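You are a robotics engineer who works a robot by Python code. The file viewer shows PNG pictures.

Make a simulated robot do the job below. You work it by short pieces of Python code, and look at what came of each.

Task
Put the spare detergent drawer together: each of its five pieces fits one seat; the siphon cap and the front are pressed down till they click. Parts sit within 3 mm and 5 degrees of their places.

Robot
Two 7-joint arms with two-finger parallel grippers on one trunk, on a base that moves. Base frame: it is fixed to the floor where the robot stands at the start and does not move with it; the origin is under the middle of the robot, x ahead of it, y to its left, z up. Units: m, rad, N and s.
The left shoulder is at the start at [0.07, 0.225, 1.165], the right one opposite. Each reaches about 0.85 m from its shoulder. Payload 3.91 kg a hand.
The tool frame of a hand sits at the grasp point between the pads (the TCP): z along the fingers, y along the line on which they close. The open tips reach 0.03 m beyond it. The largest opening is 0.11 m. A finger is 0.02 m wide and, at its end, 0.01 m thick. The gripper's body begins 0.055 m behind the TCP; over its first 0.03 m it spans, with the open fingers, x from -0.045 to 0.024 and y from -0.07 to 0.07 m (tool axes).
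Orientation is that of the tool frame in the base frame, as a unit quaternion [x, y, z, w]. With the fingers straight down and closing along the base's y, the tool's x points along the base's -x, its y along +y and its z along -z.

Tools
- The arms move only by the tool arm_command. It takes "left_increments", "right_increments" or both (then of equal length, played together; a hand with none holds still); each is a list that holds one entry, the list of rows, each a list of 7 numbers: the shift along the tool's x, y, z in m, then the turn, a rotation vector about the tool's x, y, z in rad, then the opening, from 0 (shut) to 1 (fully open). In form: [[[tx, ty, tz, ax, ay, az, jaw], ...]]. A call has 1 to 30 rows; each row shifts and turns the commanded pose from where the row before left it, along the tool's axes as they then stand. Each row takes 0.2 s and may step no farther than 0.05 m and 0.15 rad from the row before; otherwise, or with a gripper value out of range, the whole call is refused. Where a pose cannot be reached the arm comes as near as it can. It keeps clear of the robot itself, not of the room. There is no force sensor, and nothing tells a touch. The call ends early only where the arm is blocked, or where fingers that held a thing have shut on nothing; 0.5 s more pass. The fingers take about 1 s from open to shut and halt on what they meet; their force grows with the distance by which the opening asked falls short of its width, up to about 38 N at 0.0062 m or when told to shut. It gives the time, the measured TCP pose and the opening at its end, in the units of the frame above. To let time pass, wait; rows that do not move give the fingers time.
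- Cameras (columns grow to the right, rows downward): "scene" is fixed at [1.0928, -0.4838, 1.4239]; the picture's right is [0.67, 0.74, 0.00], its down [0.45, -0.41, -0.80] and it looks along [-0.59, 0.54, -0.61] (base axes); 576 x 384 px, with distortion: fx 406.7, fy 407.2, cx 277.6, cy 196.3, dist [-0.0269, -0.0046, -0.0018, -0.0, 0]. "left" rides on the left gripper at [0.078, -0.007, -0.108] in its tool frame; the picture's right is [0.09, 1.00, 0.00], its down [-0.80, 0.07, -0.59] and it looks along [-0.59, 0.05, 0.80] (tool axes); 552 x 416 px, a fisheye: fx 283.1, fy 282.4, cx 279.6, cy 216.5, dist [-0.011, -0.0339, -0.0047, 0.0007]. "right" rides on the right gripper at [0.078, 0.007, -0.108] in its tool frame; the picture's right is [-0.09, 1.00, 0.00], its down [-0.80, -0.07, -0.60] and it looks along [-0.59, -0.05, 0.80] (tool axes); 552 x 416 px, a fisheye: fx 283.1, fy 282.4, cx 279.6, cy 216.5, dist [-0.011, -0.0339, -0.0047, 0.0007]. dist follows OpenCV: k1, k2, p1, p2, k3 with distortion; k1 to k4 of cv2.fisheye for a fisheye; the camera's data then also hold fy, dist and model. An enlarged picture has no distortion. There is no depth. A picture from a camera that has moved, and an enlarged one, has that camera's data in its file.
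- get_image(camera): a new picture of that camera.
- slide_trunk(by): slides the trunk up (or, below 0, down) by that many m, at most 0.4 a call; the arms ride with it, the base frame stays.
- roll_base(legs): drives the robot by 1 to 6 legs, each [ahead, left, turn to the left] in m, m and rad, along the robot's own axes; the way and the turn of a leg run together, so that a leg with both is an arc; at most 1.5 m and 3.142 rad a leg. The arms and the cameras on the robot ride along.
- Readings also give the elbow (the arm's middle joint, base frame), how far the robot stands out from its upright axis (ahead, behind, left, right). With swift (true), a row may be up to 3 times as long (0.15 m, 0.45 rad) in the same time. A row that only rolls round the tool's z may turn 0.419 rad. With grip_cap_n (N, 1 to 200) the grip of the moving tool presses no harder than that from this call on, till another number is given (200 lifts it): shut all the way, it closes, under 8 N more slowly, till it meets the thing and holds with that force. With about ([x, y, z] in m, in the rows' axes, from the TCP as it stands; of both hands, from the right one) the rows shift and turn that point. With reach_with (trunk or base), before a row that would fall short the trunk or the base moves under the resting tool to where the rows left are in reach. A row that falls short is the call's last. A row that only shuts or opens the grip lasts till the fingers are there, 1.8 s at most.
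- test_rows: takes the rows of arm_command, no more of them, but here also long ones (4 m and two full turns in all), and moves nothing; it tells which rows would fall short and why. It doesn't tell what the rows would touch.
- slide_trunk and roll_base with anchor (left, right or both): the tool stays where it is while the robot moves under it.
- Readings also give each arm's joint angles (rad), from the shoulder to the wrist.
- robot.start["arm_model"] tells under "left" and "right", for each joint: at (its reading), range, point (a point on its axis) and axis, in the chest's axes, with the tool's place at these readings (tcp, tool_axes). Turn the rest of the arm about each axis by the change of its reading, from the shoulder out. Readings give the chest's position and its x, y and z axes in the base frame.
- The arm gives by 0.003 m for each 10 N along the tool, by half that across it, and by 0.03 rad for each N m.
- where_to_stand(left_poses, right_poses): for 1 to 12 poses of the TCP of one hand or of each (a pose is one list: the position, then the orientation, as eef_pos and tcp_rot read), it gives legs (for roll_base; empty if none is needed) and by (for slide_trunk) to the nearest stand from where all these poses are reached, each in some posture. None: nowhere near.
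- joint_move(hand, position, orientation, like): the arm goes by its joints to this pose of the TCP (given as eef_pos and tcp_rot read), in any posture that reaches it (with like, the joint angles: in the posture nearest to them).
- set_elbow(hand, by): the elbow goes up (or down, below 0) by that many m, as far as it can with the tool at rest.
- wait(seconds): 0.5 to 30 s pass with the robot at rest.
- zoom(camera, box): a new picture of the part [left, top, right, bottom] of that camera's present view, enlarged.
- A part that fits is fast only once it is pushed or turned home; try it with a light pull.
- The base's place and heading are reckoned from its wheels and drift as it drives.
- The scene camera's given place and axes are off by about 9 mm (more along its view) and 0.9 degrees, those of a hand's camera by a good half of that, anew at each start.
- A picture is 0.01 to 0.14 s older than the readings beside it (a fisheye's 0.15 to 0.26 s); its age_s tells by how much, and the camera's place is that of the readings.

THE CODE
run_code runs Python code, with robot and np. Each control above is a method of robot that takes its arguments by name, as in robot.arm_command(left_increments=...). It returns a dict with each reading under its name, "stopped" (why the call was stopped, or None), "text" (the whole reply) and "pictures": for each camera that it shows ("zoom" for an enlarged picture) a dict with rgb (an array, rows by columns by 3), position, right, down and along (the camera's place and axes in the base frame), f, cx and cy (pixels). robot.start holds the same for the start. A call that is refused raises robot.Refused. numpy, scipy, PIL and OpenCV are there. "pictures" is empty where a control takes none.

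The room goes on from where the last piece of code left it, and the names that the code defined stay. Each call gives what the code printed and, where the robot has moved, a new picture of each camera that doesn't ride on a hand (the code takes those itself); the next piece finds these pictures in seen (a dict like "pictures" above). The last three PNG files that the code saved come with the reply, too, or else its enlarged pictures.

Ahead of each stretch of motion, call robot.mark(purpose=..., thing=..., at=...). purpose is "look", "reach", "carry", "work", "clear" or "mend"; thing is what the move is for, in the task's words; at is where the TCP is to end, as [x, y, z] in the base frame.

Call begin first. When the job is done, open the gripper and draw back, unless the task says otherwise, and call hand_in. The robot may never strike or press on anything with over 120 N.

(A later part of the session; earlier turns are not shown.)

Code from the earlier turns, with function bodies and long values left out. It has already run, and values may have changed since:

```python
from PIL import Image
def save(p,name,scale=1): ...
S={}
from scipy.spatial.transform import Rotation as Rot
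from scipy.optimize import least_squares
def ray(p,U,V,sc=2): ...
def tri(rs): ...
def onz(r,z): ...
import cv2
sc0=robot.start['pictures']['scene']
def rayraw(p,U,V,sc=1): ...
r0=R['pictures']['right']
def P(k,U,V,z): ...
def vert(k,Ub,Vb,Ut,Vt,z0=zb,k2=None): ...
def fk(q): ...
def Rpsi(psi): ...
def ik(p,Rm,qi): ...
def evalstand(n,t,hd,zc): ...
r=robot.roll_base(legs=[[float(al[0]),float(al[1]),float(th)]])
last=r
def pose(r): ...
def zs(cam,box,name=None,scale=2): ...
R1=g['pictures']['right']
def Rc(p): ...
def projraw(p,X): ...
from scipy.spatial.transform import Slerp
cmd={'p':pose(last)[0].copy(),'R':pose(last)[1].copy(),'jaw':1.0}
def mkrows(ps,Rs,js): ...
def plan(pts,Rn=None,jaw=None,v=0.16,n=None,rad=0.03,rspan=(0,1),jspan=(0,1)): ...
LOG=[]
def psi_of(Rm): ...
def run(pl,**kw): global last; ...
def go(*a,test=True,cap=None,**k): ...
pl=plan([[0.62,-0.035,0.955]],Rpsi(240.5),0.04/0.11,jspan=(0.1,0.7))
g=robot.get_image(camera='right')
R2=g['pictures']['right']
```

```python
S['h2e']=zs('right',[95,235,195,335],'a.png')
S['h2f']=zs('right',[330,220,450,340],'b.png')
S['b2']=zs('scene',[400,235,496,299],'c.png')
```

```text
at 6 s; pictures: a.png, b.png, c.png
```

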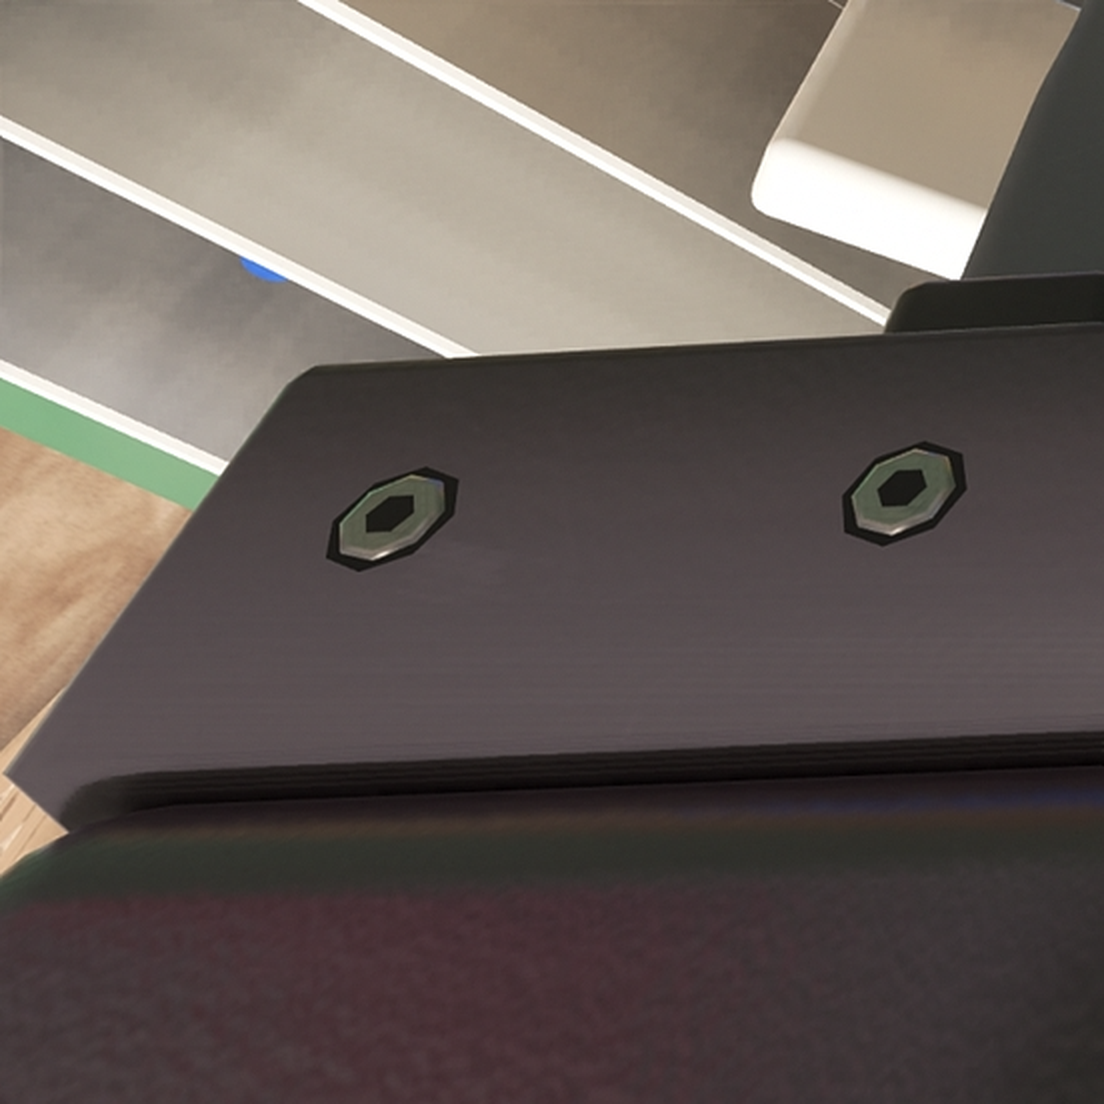

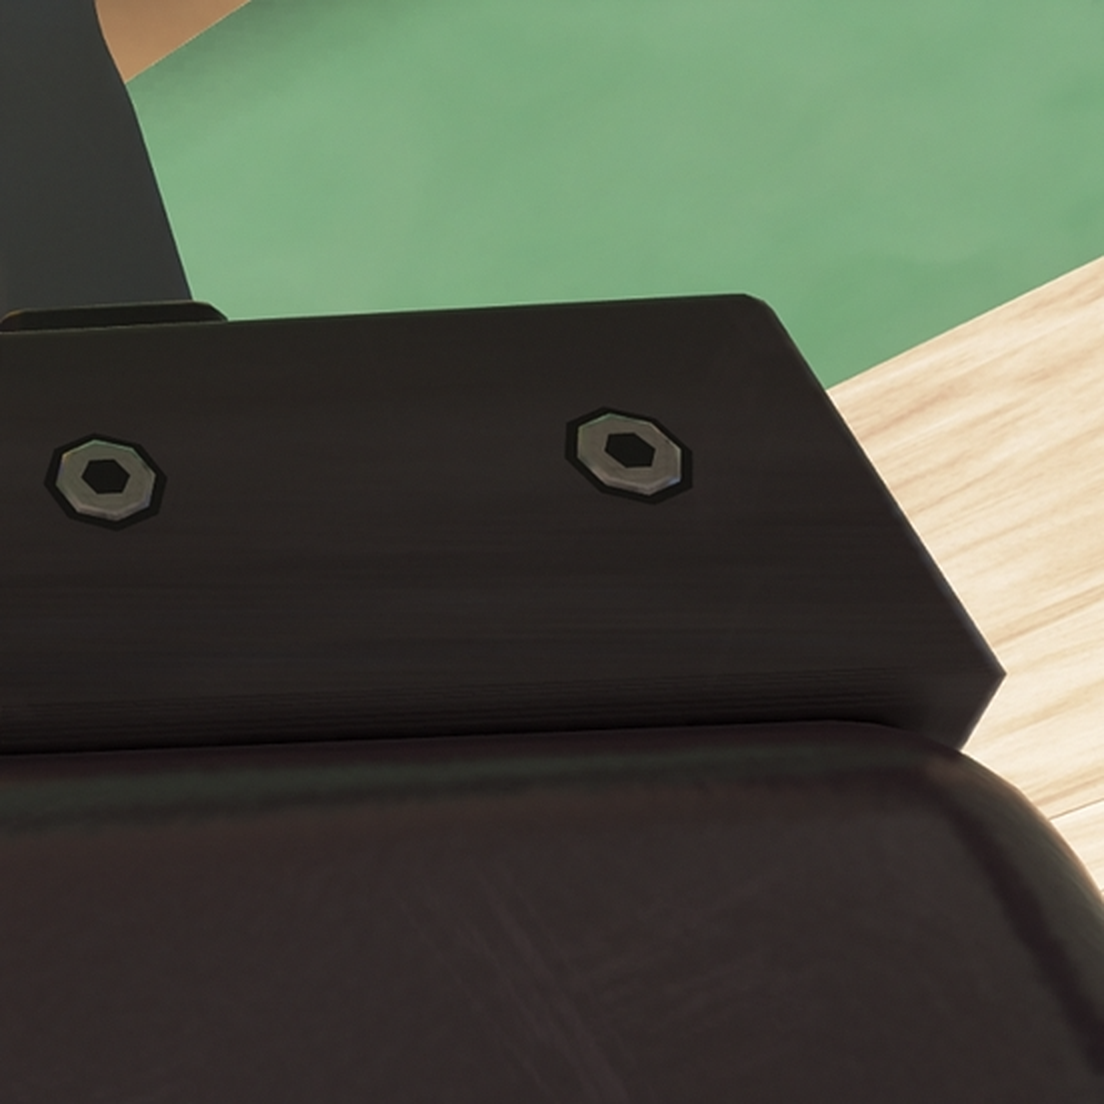

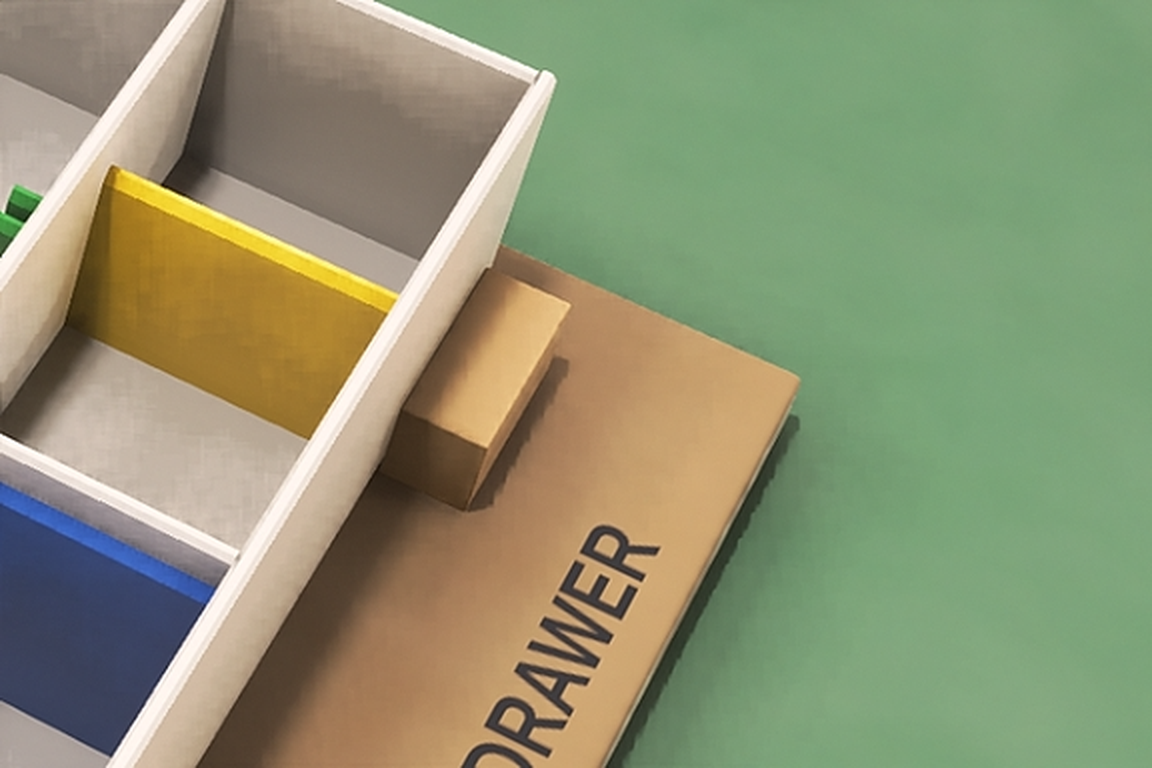

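```python
ST={}  # stations: nominal cam pose + reading
def addstation(i,p,r): ST[i]=dict(cp=np.array(p['position']),cR=Rc(p),tp=pose(r)[0],tR=pose(r)[1],open=r['right_opening'])
addstation(0,r0,robot.start);addstation(1,R1,r);addstation(2,R2,last)
def nominal():
    global HEp,HER
    HER=Rot.from_matrix([s['tR'].T@s['cR'] for s in ST.values()]).mean().as_matrix()
    for s in ST.values(): s['R']=s['cR']@HER.T
    HEp=np.mean([s['R'].T@(s['cp']-s['tp']) for s in ST.values()],0)
nominal();print([s['R'].T@(s['cp']-s['tp']) for s in ST.values()])
for k in S:
    if k[0] in 'hg' and k[1].isdigit(): S[k]['st']=int(k[1])
S['r1']['st']=0;S['r1']['cam']='right'
OBS={
'Ya':[('p1',319,372),('h2a',223,266),('h1b',601,409),('b1',19,611)],
'Yb':[('p1',598,326),('h2a',306,767),('h1b',692,614),('b1',298,567)],
'Yc':[('p1',531,160),('h2a',762,735),('h1b',800,599),('h1c',149,231),('b1',232,401)],
'Yd':[('p1',262,199),('h2a',743,224),('h1b',724,392)],
'Ya0':[('p1',320,541),('h2a',280,148)],
'La':[('p2',161,272),('h2b',791,178),('h1b',511,223)],
'Lb':[('p2',531,665),('h2b',152,635),('h1b',376,450)],
'Lc':[('p2',774,521),('h2b',431,956),('h1b',517,607)],
'Ld':[('p2',396,150),('h2b',1032,591)],
'Da':[('dr1',120,329),('h2c',521,410),('h1b',282,701)],
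'Db':[('dr3',828,305),('h2c',307,764),('h1b',278,912)],
'Dc':[('dr2',1037,315),('h1a',585,938)],
'Dd':[('dr2',417,50),('h1a',764,645)],
'B2':[('b1',335,162),('h2d',960,759),('h1c',999,616)],
'B3':[('b2',801,378),('h1a',690,975)],
'w1':[('b1',316,311),('h1c',686,513),('h2d',556,683)],
'w2':[('b1',334,296),('h1c',713,541),('h2d',581,713)],
'w3':[('b1',592,415),('h1c',557,815)],
'w4':[('b1',576,431),('h1c',531,791)],
'cap':[('dr3',435,496),('h2c',155,455)],
'k1':[('p2',633,167),('h2b',911,912),('h2a',29,470)],
'k2':[('p2',668,134),('h2b',966,960),('h2a',101,535)],
'm1':[('dr1',48,391),('h2c',762,277)],
'm2':[('dr1',184,226),('h2c',982,418)],
}
# tool points: name -> function of params
TOBS=[('s1','h2e',390,513),('s2','h2e',903,487),('s3','h2f',104,477),('s4','h2f',630,449),
('s1','g1',581,143),('s2','g1',536,104),('s3','g1',435,16),('s1','g2',454,290),('s2','g2',428,226),('s3','g2',367,84),
('fm','h2a',213,810),('fp','h2a',818,767),('fp','r1',354,290),('tp','g1',450,454)]
LEVEL=[['Ya','Yb','Yc','Yd'],['La','Lb','Lc','Ld'],['Da','Db','Dc','Dd'],['B2','B3','Ya0']]
TP0=np.array([0.024,0.025,0.045,-0.063,0.0095,0.0285,0.0]);TPS=np.array([0.003,0.01,0.01,0.01,0.0007,0.001,0.0005])
def toolpt(n,tp,op):
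    return {'s1':[tp[0],-tp[2],tp[3]],'s2':[tp[0],-tp[1],tp[3]],'s3':[tp[0],tp[1],tp[3]],'s4':[tp[0],tp[2],tp[3]],
     'fm':[tp[4],-op/2-tp[6],tp[5]],'fp':[tp[4],op/2+tp[6],tp[5]],'tp':[0,op/2+tp[6],0.03],'tm':[0,-op/2-tp[6],0.03]}[n]
CAL=dict(sc=np.zeros(6),he=np.zeros(6),st={},tp=TP0.copy(),fs=np.zeros(2));W={}
def ex(v): return Rot.from_rotvec(v).as_matrix()
SCp=np.array(sc0['position']);SCR=Rc(sc0)
def toolpose(i,C=None):
    C=C or CAL;d=C['st'].get(i,np.zeros(6));s=ST[i];return s['tp']+d[:3],ex(d[3:])@s['R']
def campose(p,C=None):
    C=C or CAL
    if p['cam']=='scene': return SCp+C['sc'][:3],ex(C['sc'][3:])@SCR
    tp,tR=toolpose(p['st'],C);return tp+tR@(HEp+C['he'][:3]),tR@ex(C['he'][3:])@HER
def foc(p,C=None): C=C or CAL;return p['f']*(1+C['fs'][0 if p['cam']=='scene' else 1])
def proj(k,X,C=None,cp=None):
    p=S[k];o,Rm=cp or campose(p,C);c=(np.array(X)-o)@Rm
    uv=c[...,:2]/c[...,2:]*foc(p,C)+[p['cx'],p['cy']];return (uv+0.5)*2-0.5
def cray(k,U,V):
    p=S[k];o,Rm=campose(p);u=(U+0.5)/2-0.5;v=(V+0.5)/2-0.5
    d=Rm@np.array([(u-p['cx'])/foc(p),(v-p['cy'])/foc(p),1]);return o,d/np.linalg.norm(d)
def ctri(*obs): return tri([cray(*o) for o in obs])
def BA(verbose=True,sp=0.0004,sr=0.0015,sf=0.002):
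    global CAL
    names=list(OBS);sts=sorted(ST)
    x0=np.r_[CAL['sc'],CAL['he'],CAL['tp'],CAL['fs'],np.concatenate([CAL['st'].get(i,np.zeros(6)) for i in sts]),np.concatenate([W[n] if n in W else ctri(*OBS[n])[0] for n in names])]
    def un(x):
        C=dict(sc=x[:6],he=x[6:12],tp=x[12:19],fs=x[19:21],st={i:x[21+6*j:27+6*j] for j,i in enumerate(sts)})
        return C,dict(zip(names,x[21+6*len(sts):].reshape(-1,3)))
    def f(x,rep=False):
        C,Wp=un(x);res=[];cps={}
        def cp(k):
            key='s' if S[k]['cam']=='scene' else S[k]['st']
            if key not in cps: cps[key]=campose(S[k],C)
            return cps[key]
        for n in names:
            for k,U,V in OBS[n]:
                e=proj(k,Wp[n],C,cp(k))-[U,V];res.append(e/1.5)
                if rep and np.abs(e).max()>2.5: print(n,k,e.round(1))
        for n,k,U,V in TOBS:
            i=S[k]['st'];tp,tR=toolpose(i,C)
            e=proj(k,tp+tR@np.array(toolpt(n,C['tp'],ST[i]['open'])),C,cp(k))-[U,V];res.append(e/(1.5 if n[0]=='s' else 2.5))
            if rep and np.abs(e).max()>2.5: print(n,k,e.round(1))
        for g in LEVEL:
            zz=np.array([Wp[n][2] for n in g]);res.append((zz-zz.mean())/0.0003)
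        res+= [C['sc'][:3]/0.012,C['sc'][3:]/0.015,C['he'][:3]/0.004,C['he'][3:]/0.007,(C['tp']-TP0)/TPS,C['fs']/sf]
        for i in sts: res+=[C['st'][i][:3]/sp,C['st'][i][3:]/sr]
        return np.concatenate(res)
    o=least_squares(f,x0,x_scale=0.001,loss='soft_l1',f_scale=2)
    CAL,Wp=un(o.x);W.update(Wp)
    if verbose:
        f(o.x,True);sd=np.sqrt(np.diag(np.linalg.inv(o.jac.T@o.jac)))
        print('cost',o.cost,len(o.fun)-len(o.x));print('sc',CAL['sc'],sd[:6]);print('he',CAL['he'],sd[6:12]);print('tp',CAL['tp'],'fs',CAL['fs'],sd[19:21])
        for i in sts: print(i,(CAL['st'][i]*1000).round(1))
        print('sd first pt',sd[21+6*len(sts):24+6*len(sts)])
BA()
for n in W: print(n,W[n])
```

```text
[array([ 0.0767,  0.0064, -0.1082]), array([ 0.0786,  0.008 , -0.1067]), array([ 0.0777,  0.0067, -0.1093])]
cost 29.850397412719946 103
sc [-0.009  -0.0025 -0.0078 -0.0033 -0.0037 -0.0048] [0.0019 0.0018 0.0019 0.0015 0.0015 0.0016]
he [ 0.0078  0.0056 -0.0056  0.0054 -0.0118 -0.0047] [0.0007 0.0002 0.0007 0.0009 0.0018 0.0013]
tp [ 0.0235  0.0251  0.0458 -0.0643  0.0097  0.0285  0.0005] fs [ 0.0002 -0.0003] [0.0019 0.0017]
0 [ 0.  0.  0. -0.  0. -0.]
1 [-0.4 -0.  -0.2 -0.2  0.  -0.7]
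2 [ 0.4  0.   0.2  1.3  0.9 -0.6]
sd first pt [0.0005 0.0006 0.0007]
Ya [ 0.6291 -0.0714  0.854 ]
Yb [ 0.6538 -0.0286  0.8544]
Yc [ 0.614  -0.0056  0.8543]
Yd [ 0.5891 -0.0484  0.8542]
Ya0 [ 0.6289 -0.0708  0.8126]
La [ 0.625  -0.132   0.8156]
Lb [ 0.7289 -0.1438  0.8159]
Lc [ 0.7343 -0.0949  0.8159]
Ld [ 0.6306 -0.0831  0.8157]
Da [ 0.8191 -0.1101  0.8633]
Db [ 0.9271 -0.091   0.8641]
Dc [0.8849 0.1457 0.864 ]
Dd [0.7773 0.1267 0.8639]
B2 [0.5386 0.0992 0.8119]
B3 [0.9317 0.1691 0.8118]
w1 [0.5762 0.0557 0.8188]
w2 [0.5753 0.0612 0.8189]
w3 [0.6342 0.0717 0.8191]
w4 [0.6353 0.0661 0.8191]
cap [ 0.9032 -0.141   0.8448]
k1 [ 0.6684 -0.0623  0.8252]
k2 [ 0.6668 -0.0526  0.8254]
m1 [ 0.8025 -0.1027  0.8275]
m2 [ 0.7957 -0.0635  0.828 ]
at 6 s; pictures: none, as the robot has not moved
```

```python
print(R1['position'],S['h1a']['position'],S['h1c']['position'])
print(R2['position'],S['h2a']['position'],S['h2f']['position'],R2['right'],S['h2f']['right'])
t=robot.test_rows(right_increments=[[[0,0,0,0,0,0,0.36]]]);print({k:v for k,v in t.items() if k!='pictures'})
print(last['pictures'].keys())
for k,p in last['pictures'].items(): print(k,p['position'])
Yc=np.mean([W[k] for k in['Ya','Yb','Yc','Yd']],0);print(Yc)
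def ang(d): return np.degrees(np.arctan2(d[1],d[0]))
for a,b in [('Ya','Yb'),('Yd','Yc'),('Ya','Yd'),('Yb','Yc'),('Da','Db'),('Dd','Dc'),('Da','Dd'),('Db','Dc'),('La','Lb'),('Ld','Lc'),('La','Ld'),('B2','B3')]: print(a,b,np.linalg.norm(W[b]-W[a]).round(4),ang(W[b]-W[a]).round(2))
print('tab',ctri(('p1',350,174),('h2a',484,452)),ctri(('p1',508,153),('h2a',516,752)))
```

```text
[0.5095 0.1589 1.1933] [0.5095 0.1589 1.1933] [0.5095 0.1589 1.1933]
[ 0.5738 -0.1002  1.0632] [ 0.5738 -0.1002  1.0632] [ 0.5738 -0.1002  1.0632] [-0.8223  0.5691 -0.002 ] [-0.8223  0.5691 -0.002 ]
{'stopped': None, 'text': 'every row is in reach', 'every row is in reach': ''}
dict_keys([])
[ 0.6215 -0.0385  0.8542]
Ya Yb 0.0494 59.98
Yd Yc 0.0495 59.83
Ya Yd 0.0462 150.13
Yb Yc 0.046 150.01
Da Db 0.1097 10.05
Dd Dc 0.1093 9.99
Da Dd 0.2405 100.02
Db Dc 0.2404 100.1
La Lb 0.1047 -6.5
Ld Lc 0.1044 -6.47
La Ld 0.0492 83.37
B2 B3 0.3993 10.08
tab (array([ 0.6142, -0.0508,  0.8767]), [np.float64(0.2), np.float64(0.2)]) (array([ 0.6283, -0.0266,  0.8764]), [np.float64(0.2), np.float64(0.2)])
at 6 s; pictures: scene
```

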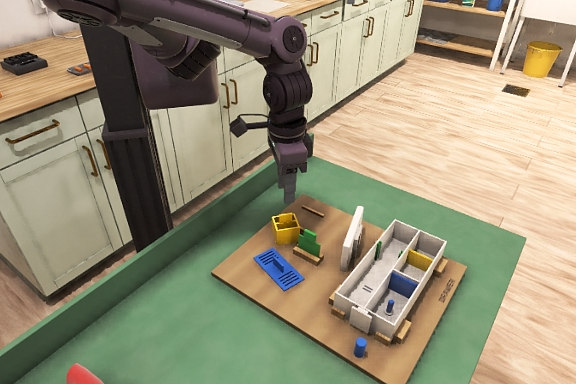

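```python
def nominal():
    global HEp
    HEp=np.array([0.078,0.007,-0.108])
    for s in ST.values():
        s.setdefault('tp_read',s['tp'].copy())
        Rcam=s['cR']@HER.T
        s['R']=Rot.from_matrix([Rcam,s['tR']]).mean().as_matrix()
        s['tp']=0.5*(s['tp_read']+s['cp']-Rcam@HEp)
nominal();BA(sp=0.0006)
Yc=np.mean([W[k] for k in['Ya','Yb','Yc','Yd']],0);print(Yc)
def setoff(i):
    global OFFp,OFFR
    tp,tR=toolpose(i);OFFp=tp-cmd['p'];OFFR=tR@cmd['R'].T
    print('true',tp,'psi',round(psi_of(tR),2),'zaxis',tR[:,2],'off mm',(OFFp*1000).round(2),'deg',np.degrees(Rot.from_matrix(OFFR).as_rotvec()).round(2))
setoff(2)
tgt=np.array([Yc[0],Yc[1],Yc[2]+0.005+0.03]);psiY=180+60.0
robot.mark(purpose='reach',thing='yellow cup piece of the drawer',at=[float(x) for x in tgt])
pl=plan([tgt-OFFp],OFFR.T@Rpsi(psiY),0.024/0.11,v=0.08)
rows=pl[0]+[[0,0,0,0,0,0,0.024/0.11],[0,0,0,0,0,0,0.0]]
run((rows,pl[1],pl[2],0.0))
NS=3
def station():
    global NS,RAW
    RAW=robot.get_image(camera='right')['pictures']['right'];addstation(NS,RAW,last);nominal();ST[NS]['cmd']=dict(cmd);NS+=1;return NS-1
def hz(key,box,name):
    S[key]=zs('right',box,name);S[key]['st']=NS-1
def sz(key,X,name,w=96):
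    o,Rm=campose(S['p1']);c=(np.array(X)-o)@Rm;uv=projraw(sc0,SCp+SCR@c)[0]
    l=np.clip(uv[0]-w/2,0,576-w);t=np.clip(uv[1]-w/3,0,384-w*2/3)
    S[key]=zs('scene',[l,t,l+w,t+w*2/3],name);S[key]['st']=NS-1
station()
hz('h3a',[185,80,355,250],'a.png');sz('g3',tgt+[0,0,-0.01],'b.png',130)
```

```text
Ya0 p1 [0.9 2.6]
cost 27.975846245609368 103
sc [-0.0096 -0.0008 -0.0081 -0.0036 -0.0041 -0.0037] [0.0022 0.0022 0.0021 0.0015 0.0016 0.0017]
he [ 0.0072  0.0055 -0.0054  0.0052 -0.0112 -0.0054] [0.0007 0.0002 0.0007 0.0009 0.0019 0.0013]
tp [ 0.0234  0.025   0.0457 -0.0641  0.0097  0.0286  0.0005] fs [ 0.0005 -0.0001] [0.002  0.0017]
0 [-0. -0.  0.  0.  0. -0.]
1 [-0.2 -0.2  0.2 -0.4 -0.8 -0.2]
2 [ 0.2  0.2 -0.2  1.2  1.2 -0.1]
sd first pt [0.0006 0.0008 0.0009]
[ 0.6215 -0.0383  0.8546]
true [ 0.6186 -0.0359  0.9544] psi 240.4 zaxis [ 0.0008  0.0001 -1.    ] off mm [-1.42 -0.89 -0.62] deg [ 0.   -0.05 -0.1 ]
rows 7 t 8.4 stopped None pos [ 0.6231 -0.0381  0.8904] err mm [ 0.2 -0.7  0.2] rot err deg [ 0.03  0.36 -0.25] open 0.0028 
 q [0.621, 2.215, -1.026, 2.426, -0.998, 0.133, 1.979] chest [0.1433, -0.0187, 1.1646] base [0.1428, -0.0172, 1.051]
at 8 s; pictures: scene, a.png, b.png
```

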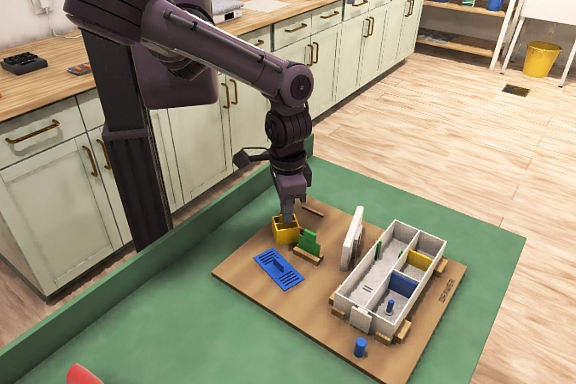

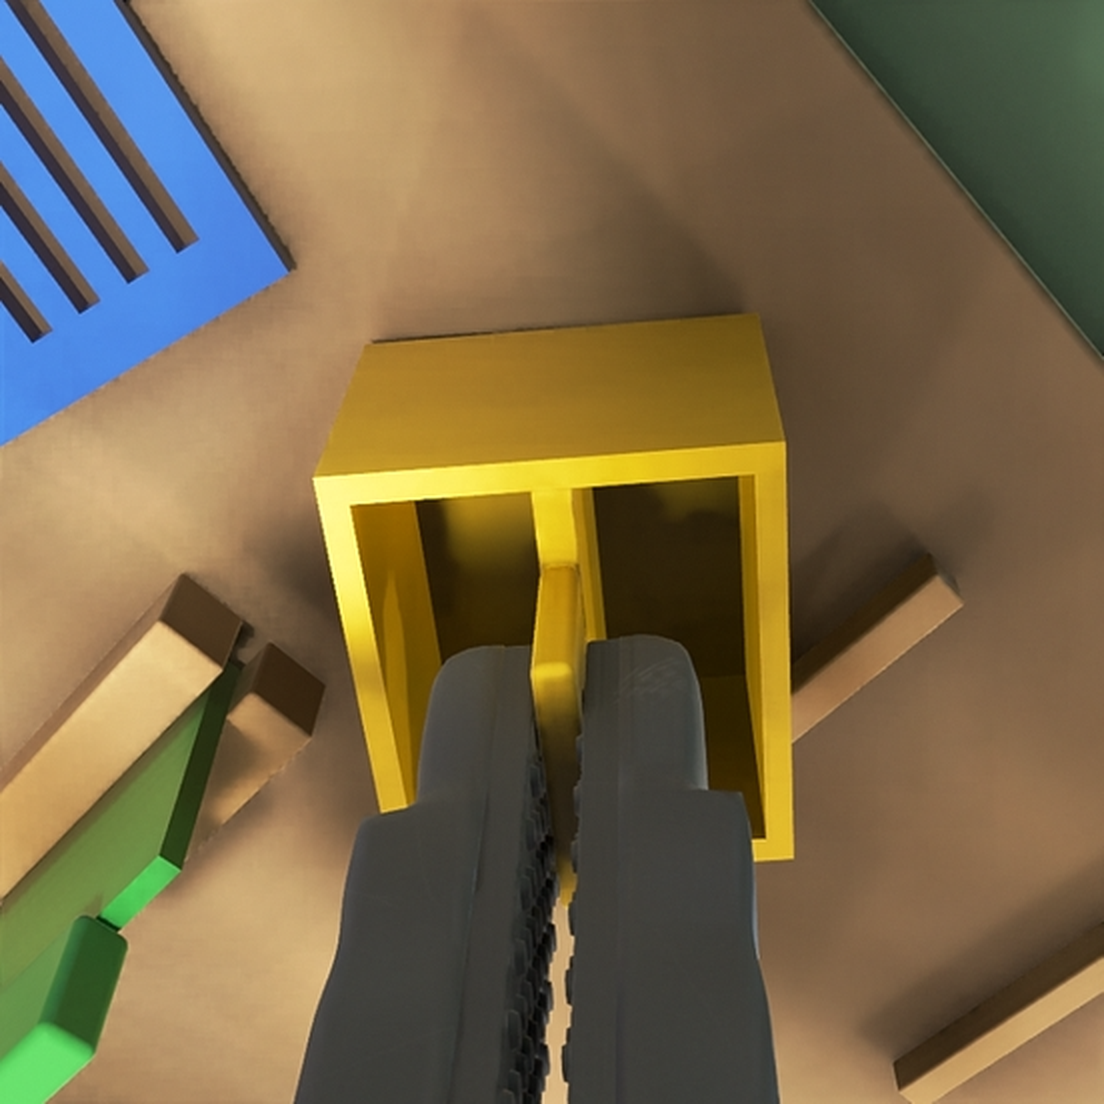

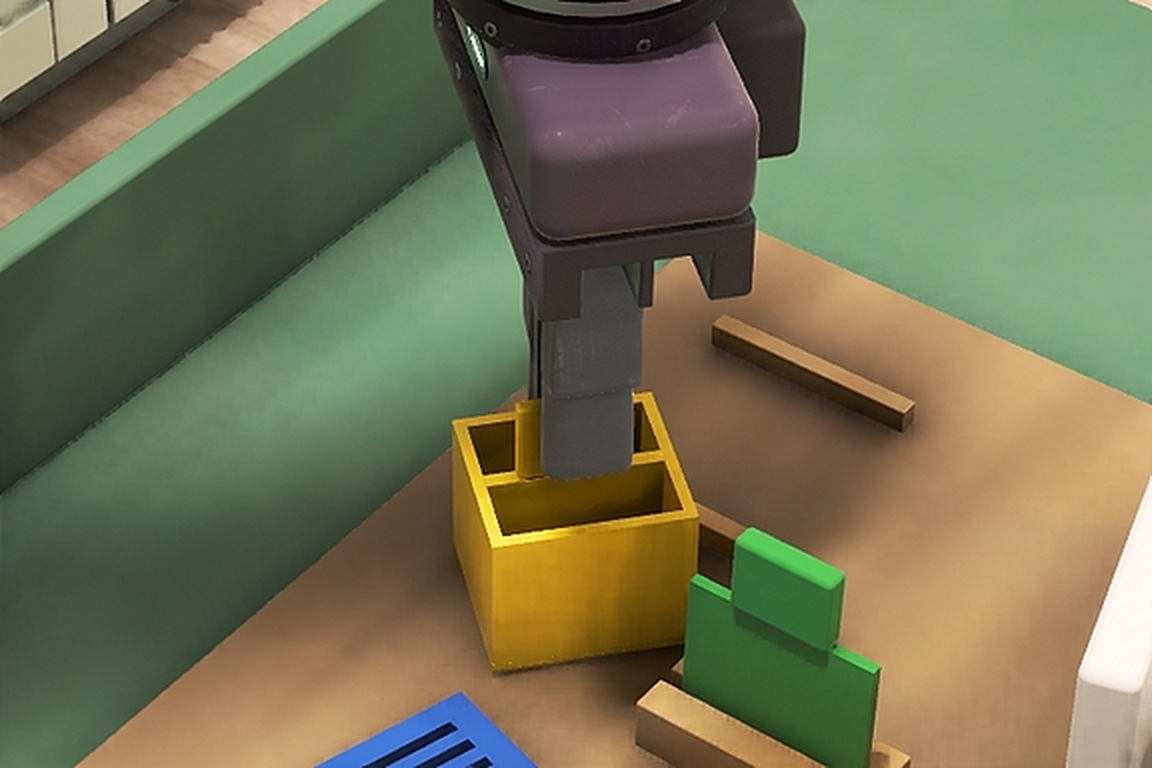

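```python
OBS['Ld']+=[('h3a',290,271),('g3',459,693)];OBS['k1']+=[('h3a',160,618),('g3',637,706)];OBS['k2']+=[('h3a',220,670),('g3',663,681)];OBS['w4']+=[('h3a',898,1089),('g3',903,413)]
TOBS+=[('s1','g3',528,263),('s2','g3',507,204),('s3','g3',458,71)]
BA(sp=0.0006);setoff(3)
def dframe():
    global DO,DR,DA
    Dp=np.array([W[k] for k in['Da','Db','Dc','Dd']]);DO=Dp.mean(0);DO[2]=np.mean([W[k][2] for k in ['B2','B3']])
    d=Dp[2]+Dp[3]-Dp[0]-Dp[1];DA=ang(d)-90;DR=Rot.from_euler('z',DA,degrees=True).as_matrix()
dframe();print(DO,DA)
def toD(X): return ((np.array(X)-DO)@DR*1000)
def frD(x): return DO+np.array(x)@DR.T/1000
def hit(k,U,V,ax,val):
    o,d=cray(k,U,V);o=toD(o);d=d@DR;return (o+d*(val-o[ax])/d[ax]).round(2)
for k in ['Da','Db','Dc','Dd']: print(toD(W[k]))
for z_ in [2.5,3,4]: print(z_,hit('dr2',661,393,2,z_),hit('dr2',544,563,2,z_),hit('dr2',378,268,2,z_),hit('dr1',749,275,2,z_),hit('dr2',193,545,2,z_))
print('midback top',toD(ctri(('dr2',709,187),('h1a',655,794))[0]))
print('cross',toD(ctri(('dr2',398,641),('h1a',14,397))[0]))
print('rail tops',toD(ctri(('dr2',476,452),('h1a',287,532))[0]),toD(ctri(('dr2',495,426),('h1a',324,556))[0]))
print('yellow',hit('dr2',592,405,0,1.25),hit('h1a',403,780,0,52.5),hit('h1a',510,719,0,52.5))
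from PIL import ImageDraw
def box(x0,x1,y0,y1,z0,z1):
    c=[[x,y,z] for x in(x0,x1) for y in(y0,y1) for z in (z0,z1)]
    return [(c[i],c[j]) for i in range(8) for j in range(i+1,8) if bin(i^j).count('1')==1]
def overlay(k,segs,name,crop=None,sc=1,cols=None):
    im=Image.fromarray(S[k]['rgb']);im=im.resize((im.width*2*sc,im.height*2*sc),Image.LANCZOS);a=np.array(im)
    for j,sg in enumerate(segs):
        col=(cols or [(255,0,0),(255,0,255),(0,255,255)])[j]
        for A,B in sg:
            pa,pb=[(proj(k,X)+0.5)*sc-0.5 for X in(A,B)]
            cv2.line(a,tuple(int(round(v*16)) for v in pa),tuple(int(round(v*16)) for v in pb),col,1,cv2.LINE_AA,4)
    im=Image.fromarray(a)
    if crop: im=im.crop([c*sc for c in crop])
    im.save(name)
def Dsegs(sg): return [(frD(a),frD(b)) for a,b in sg]
M=box(-52.5,-1.25,-117.5,117.5,3,51)+box(1.25,52.5,69.5,117.5,3,51)+box(-55,55,-120,120,0,51)
overlay('dr2',[Dsegs(M)],'a.png');overlay('h1a',[Dsegs(M)],'b.png')
```

```text
Ya0 p1 [0.8 2.6]
cost 33.08930498621055 125
sc [-0.009  -0.0015 -0.0077 -0.0037 -0.0042 -0.0037] [0.002  0.0019 0.002  0.0014 0.0015 0.0016]
he [ 0.0074  0.0055 -0.0056  0.0051 -0.0117 -0.0055] [0.0006 0.0002 0.0007 0.0009 0.0018 0.0013]
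tp [ 0.0234  0.0251  0.0458 -0.0642  0.0097  0.0286  0.0005] fs [ 0.0005 -0.    ] [0.002  0.0016]
0 [-0.  0. -0.  0. -0. -0.]
1 [-0.2 -0.1  0.1 -0.5 -0.9 -0.3]
2 [ 0.4 -0.  -0.4  1.   1.  -0.3]
3 [-0.2  0.2  0.2  0.5  0.5  0.4]
sd first pt [0.0005 0.0006 0.0007]
true [ 0.6228 -0.0378  0.8909] psi 239.9 zaxis [-0.0066  0.0012 -1.    ] off mm [-0.16 -0.41  0.68] deg [ 0.07  0.33 -0.2 ]
[0.852 0.018 0.812] 10.134400352588628
[ -54.7835 -120.1406   51.5627]
[  54.7835 -120.1551   52.3734]
[ 54.6183 120.0734  52.1263]
[-54.6183 120.2224  52.0177]
2.5 [  1.2  119.47   2.5 ] [ 1.35 68.78  2.5 ] [-51.92 118.9    2.5 ] [  1.68 -13.63   2.5 ] [-47.63  36.59   2.5 ]
3 [  1.31 118.93   3.  ] [ 1.47 68.28  3.  ] [-51.77 118.35   3.  ] [  1.79 -14.06   3.  ] [-47.47  36.12   3.  ]
4 [  1.54 117.84   4.  ] [ 1.7  67.28  4.  ] [-51.45 117.27   4.  ] [  2.02 -14.93   4.  ] [-47.16  35.16   4.  ]
midback top [ -0.0332 117.0663  52.4109]
cross [ 1.6666 -9.9839 52.2688]
rail tops [-5.8877 36.4684 50.7083] [-5.854  43.6771 50.7844]
yellow [ 1.25 72.01 37.27] [52.5  68.9  40.04] [52.5  69.65  2.81]
at 8 s; pictures: a.png, b.png
```

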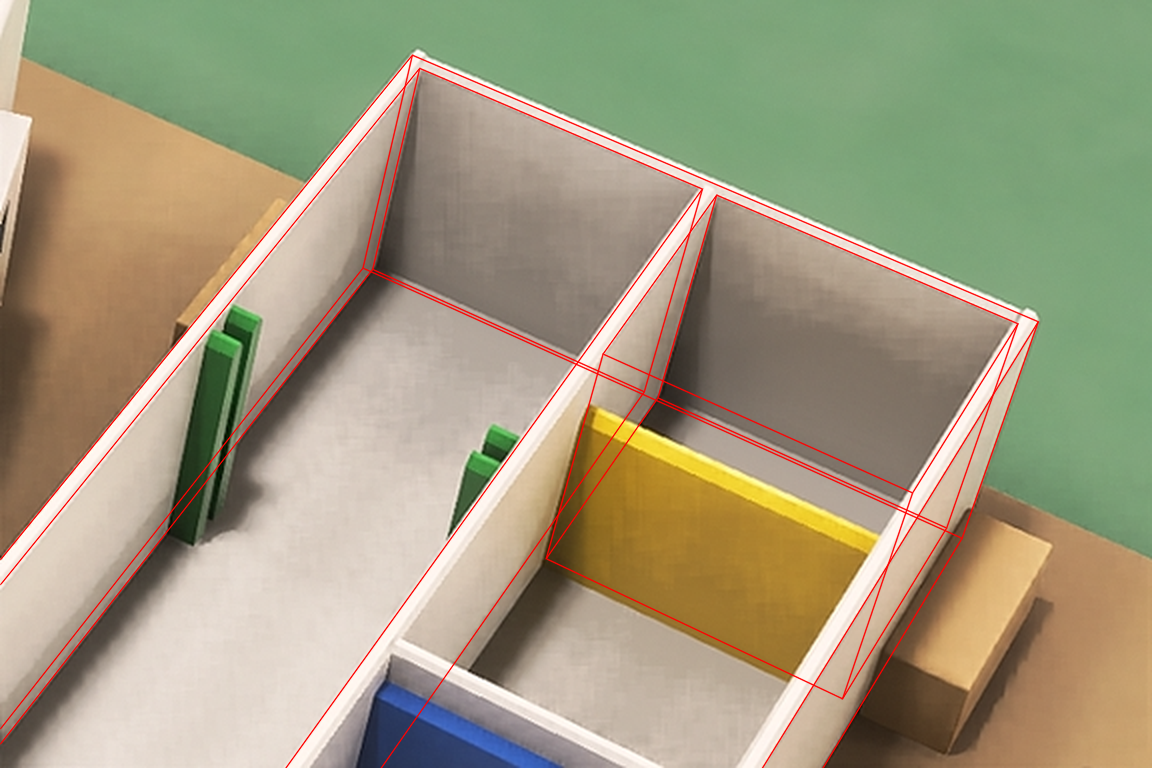

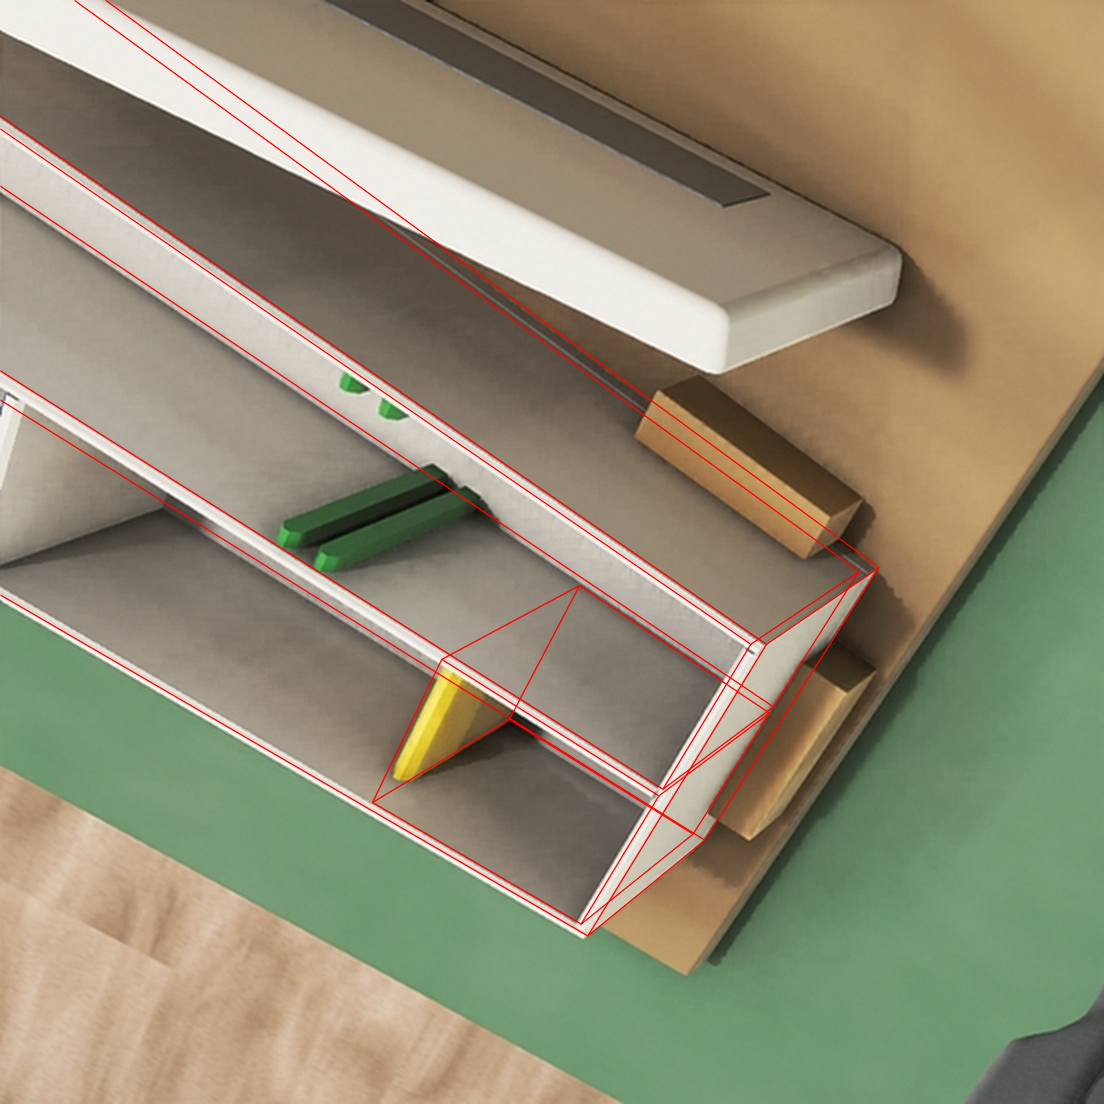

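```python
hov=frD([26.7,93.6,52+9+78.5])-OFFp
p0=cmd['p']
pl=plan([[p0[0],p0[1],1.0],[hov[0],hov[1],1.0],hov],Rpsi(180+DA+0.1),rad=0.04,v=0.15,rspan=(0.25,0.85))
print(robot.test_rows(right_increments=[pl[0]])['text'])
robot.mark(purpose='carry',thing='yellow cup piece of the drawer',at=[float(x) for x in frD([26.7,93.6,82])])
run(pl);station();save(RAW,'c.png',2)
hz('h4a',[185,80,355,250],'a.png');sz('g4',frD([20,90,60]),'b.png',120)
```

```text
every row is in reach
rows 14 t 12.4 stopped None pos [0.8621 0.114  0.9494] err mm [ 0.2 -1.3 -1.4] rot err deg [-0.03  0.34 -0.14] open 0.0028 
 q [-0.651, 2.239, 0.108, 1.316, -1.047, 0.661, 2.639] chest [0.1451, -0.0164, 1.164] base [0.1428, -0.0172, 1.051]
at 12 s; pictures: scene, c.png, a.png, b.png
```

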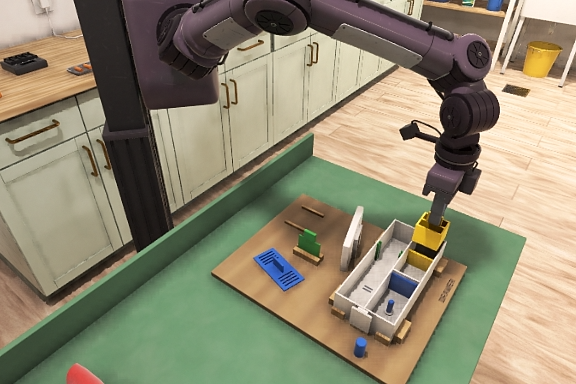

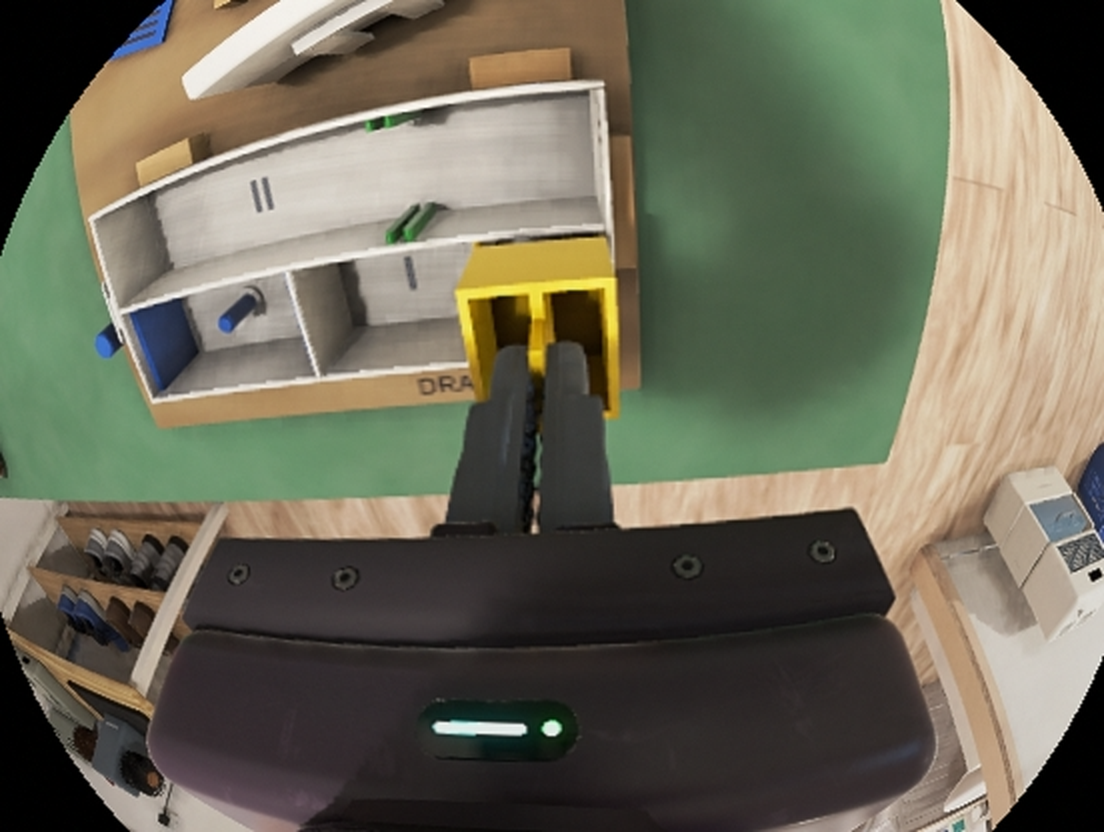

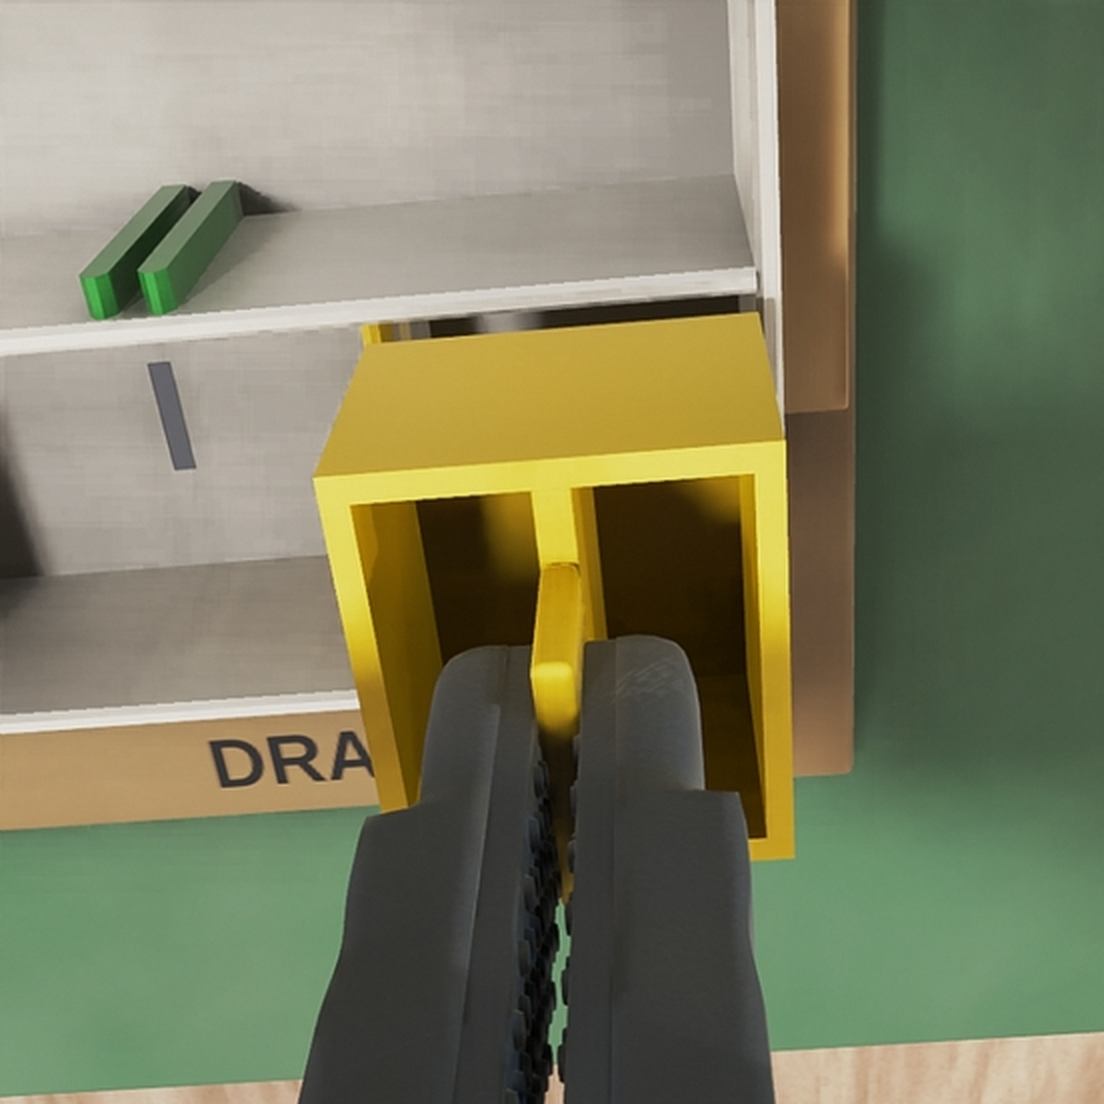

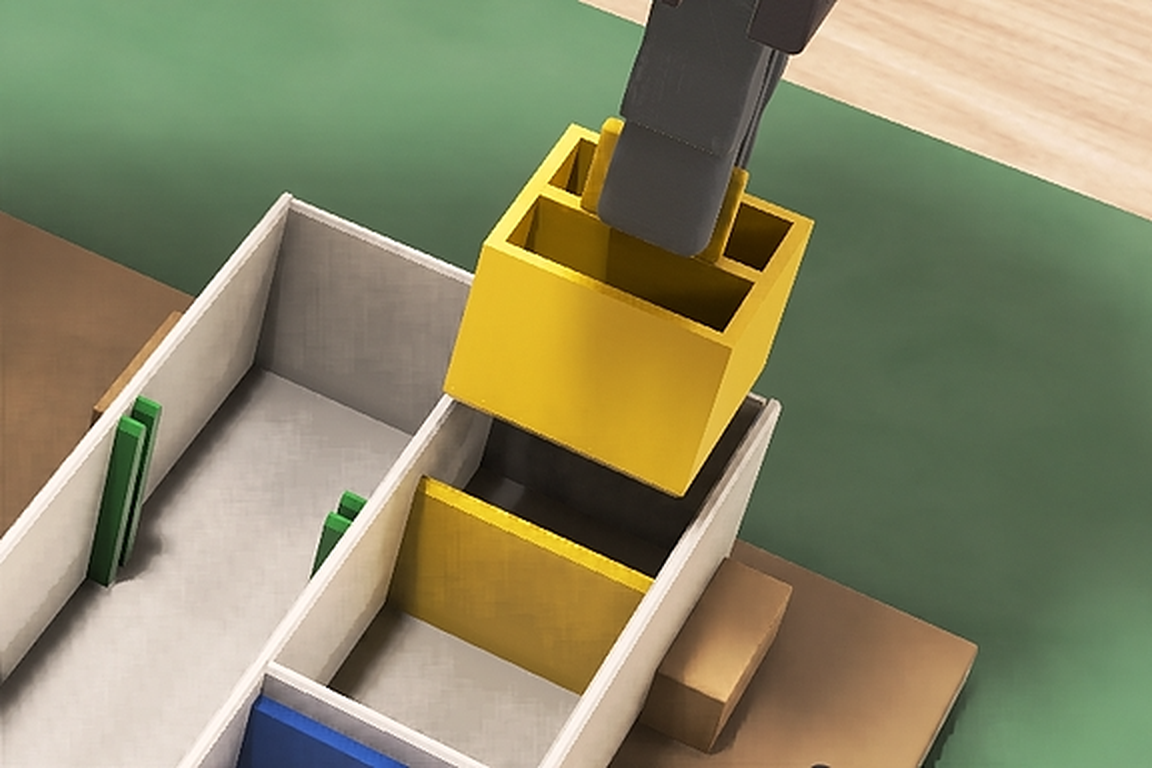

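```python
hz('h4b',[180,25,315,135],'a.png');hz('h4c',[45,90,165,205],'b.png');hz('h4d',[100,0,220,55],'c.png')
```

```text
at 12 s; pictures: a.png, b.png, c.png
```

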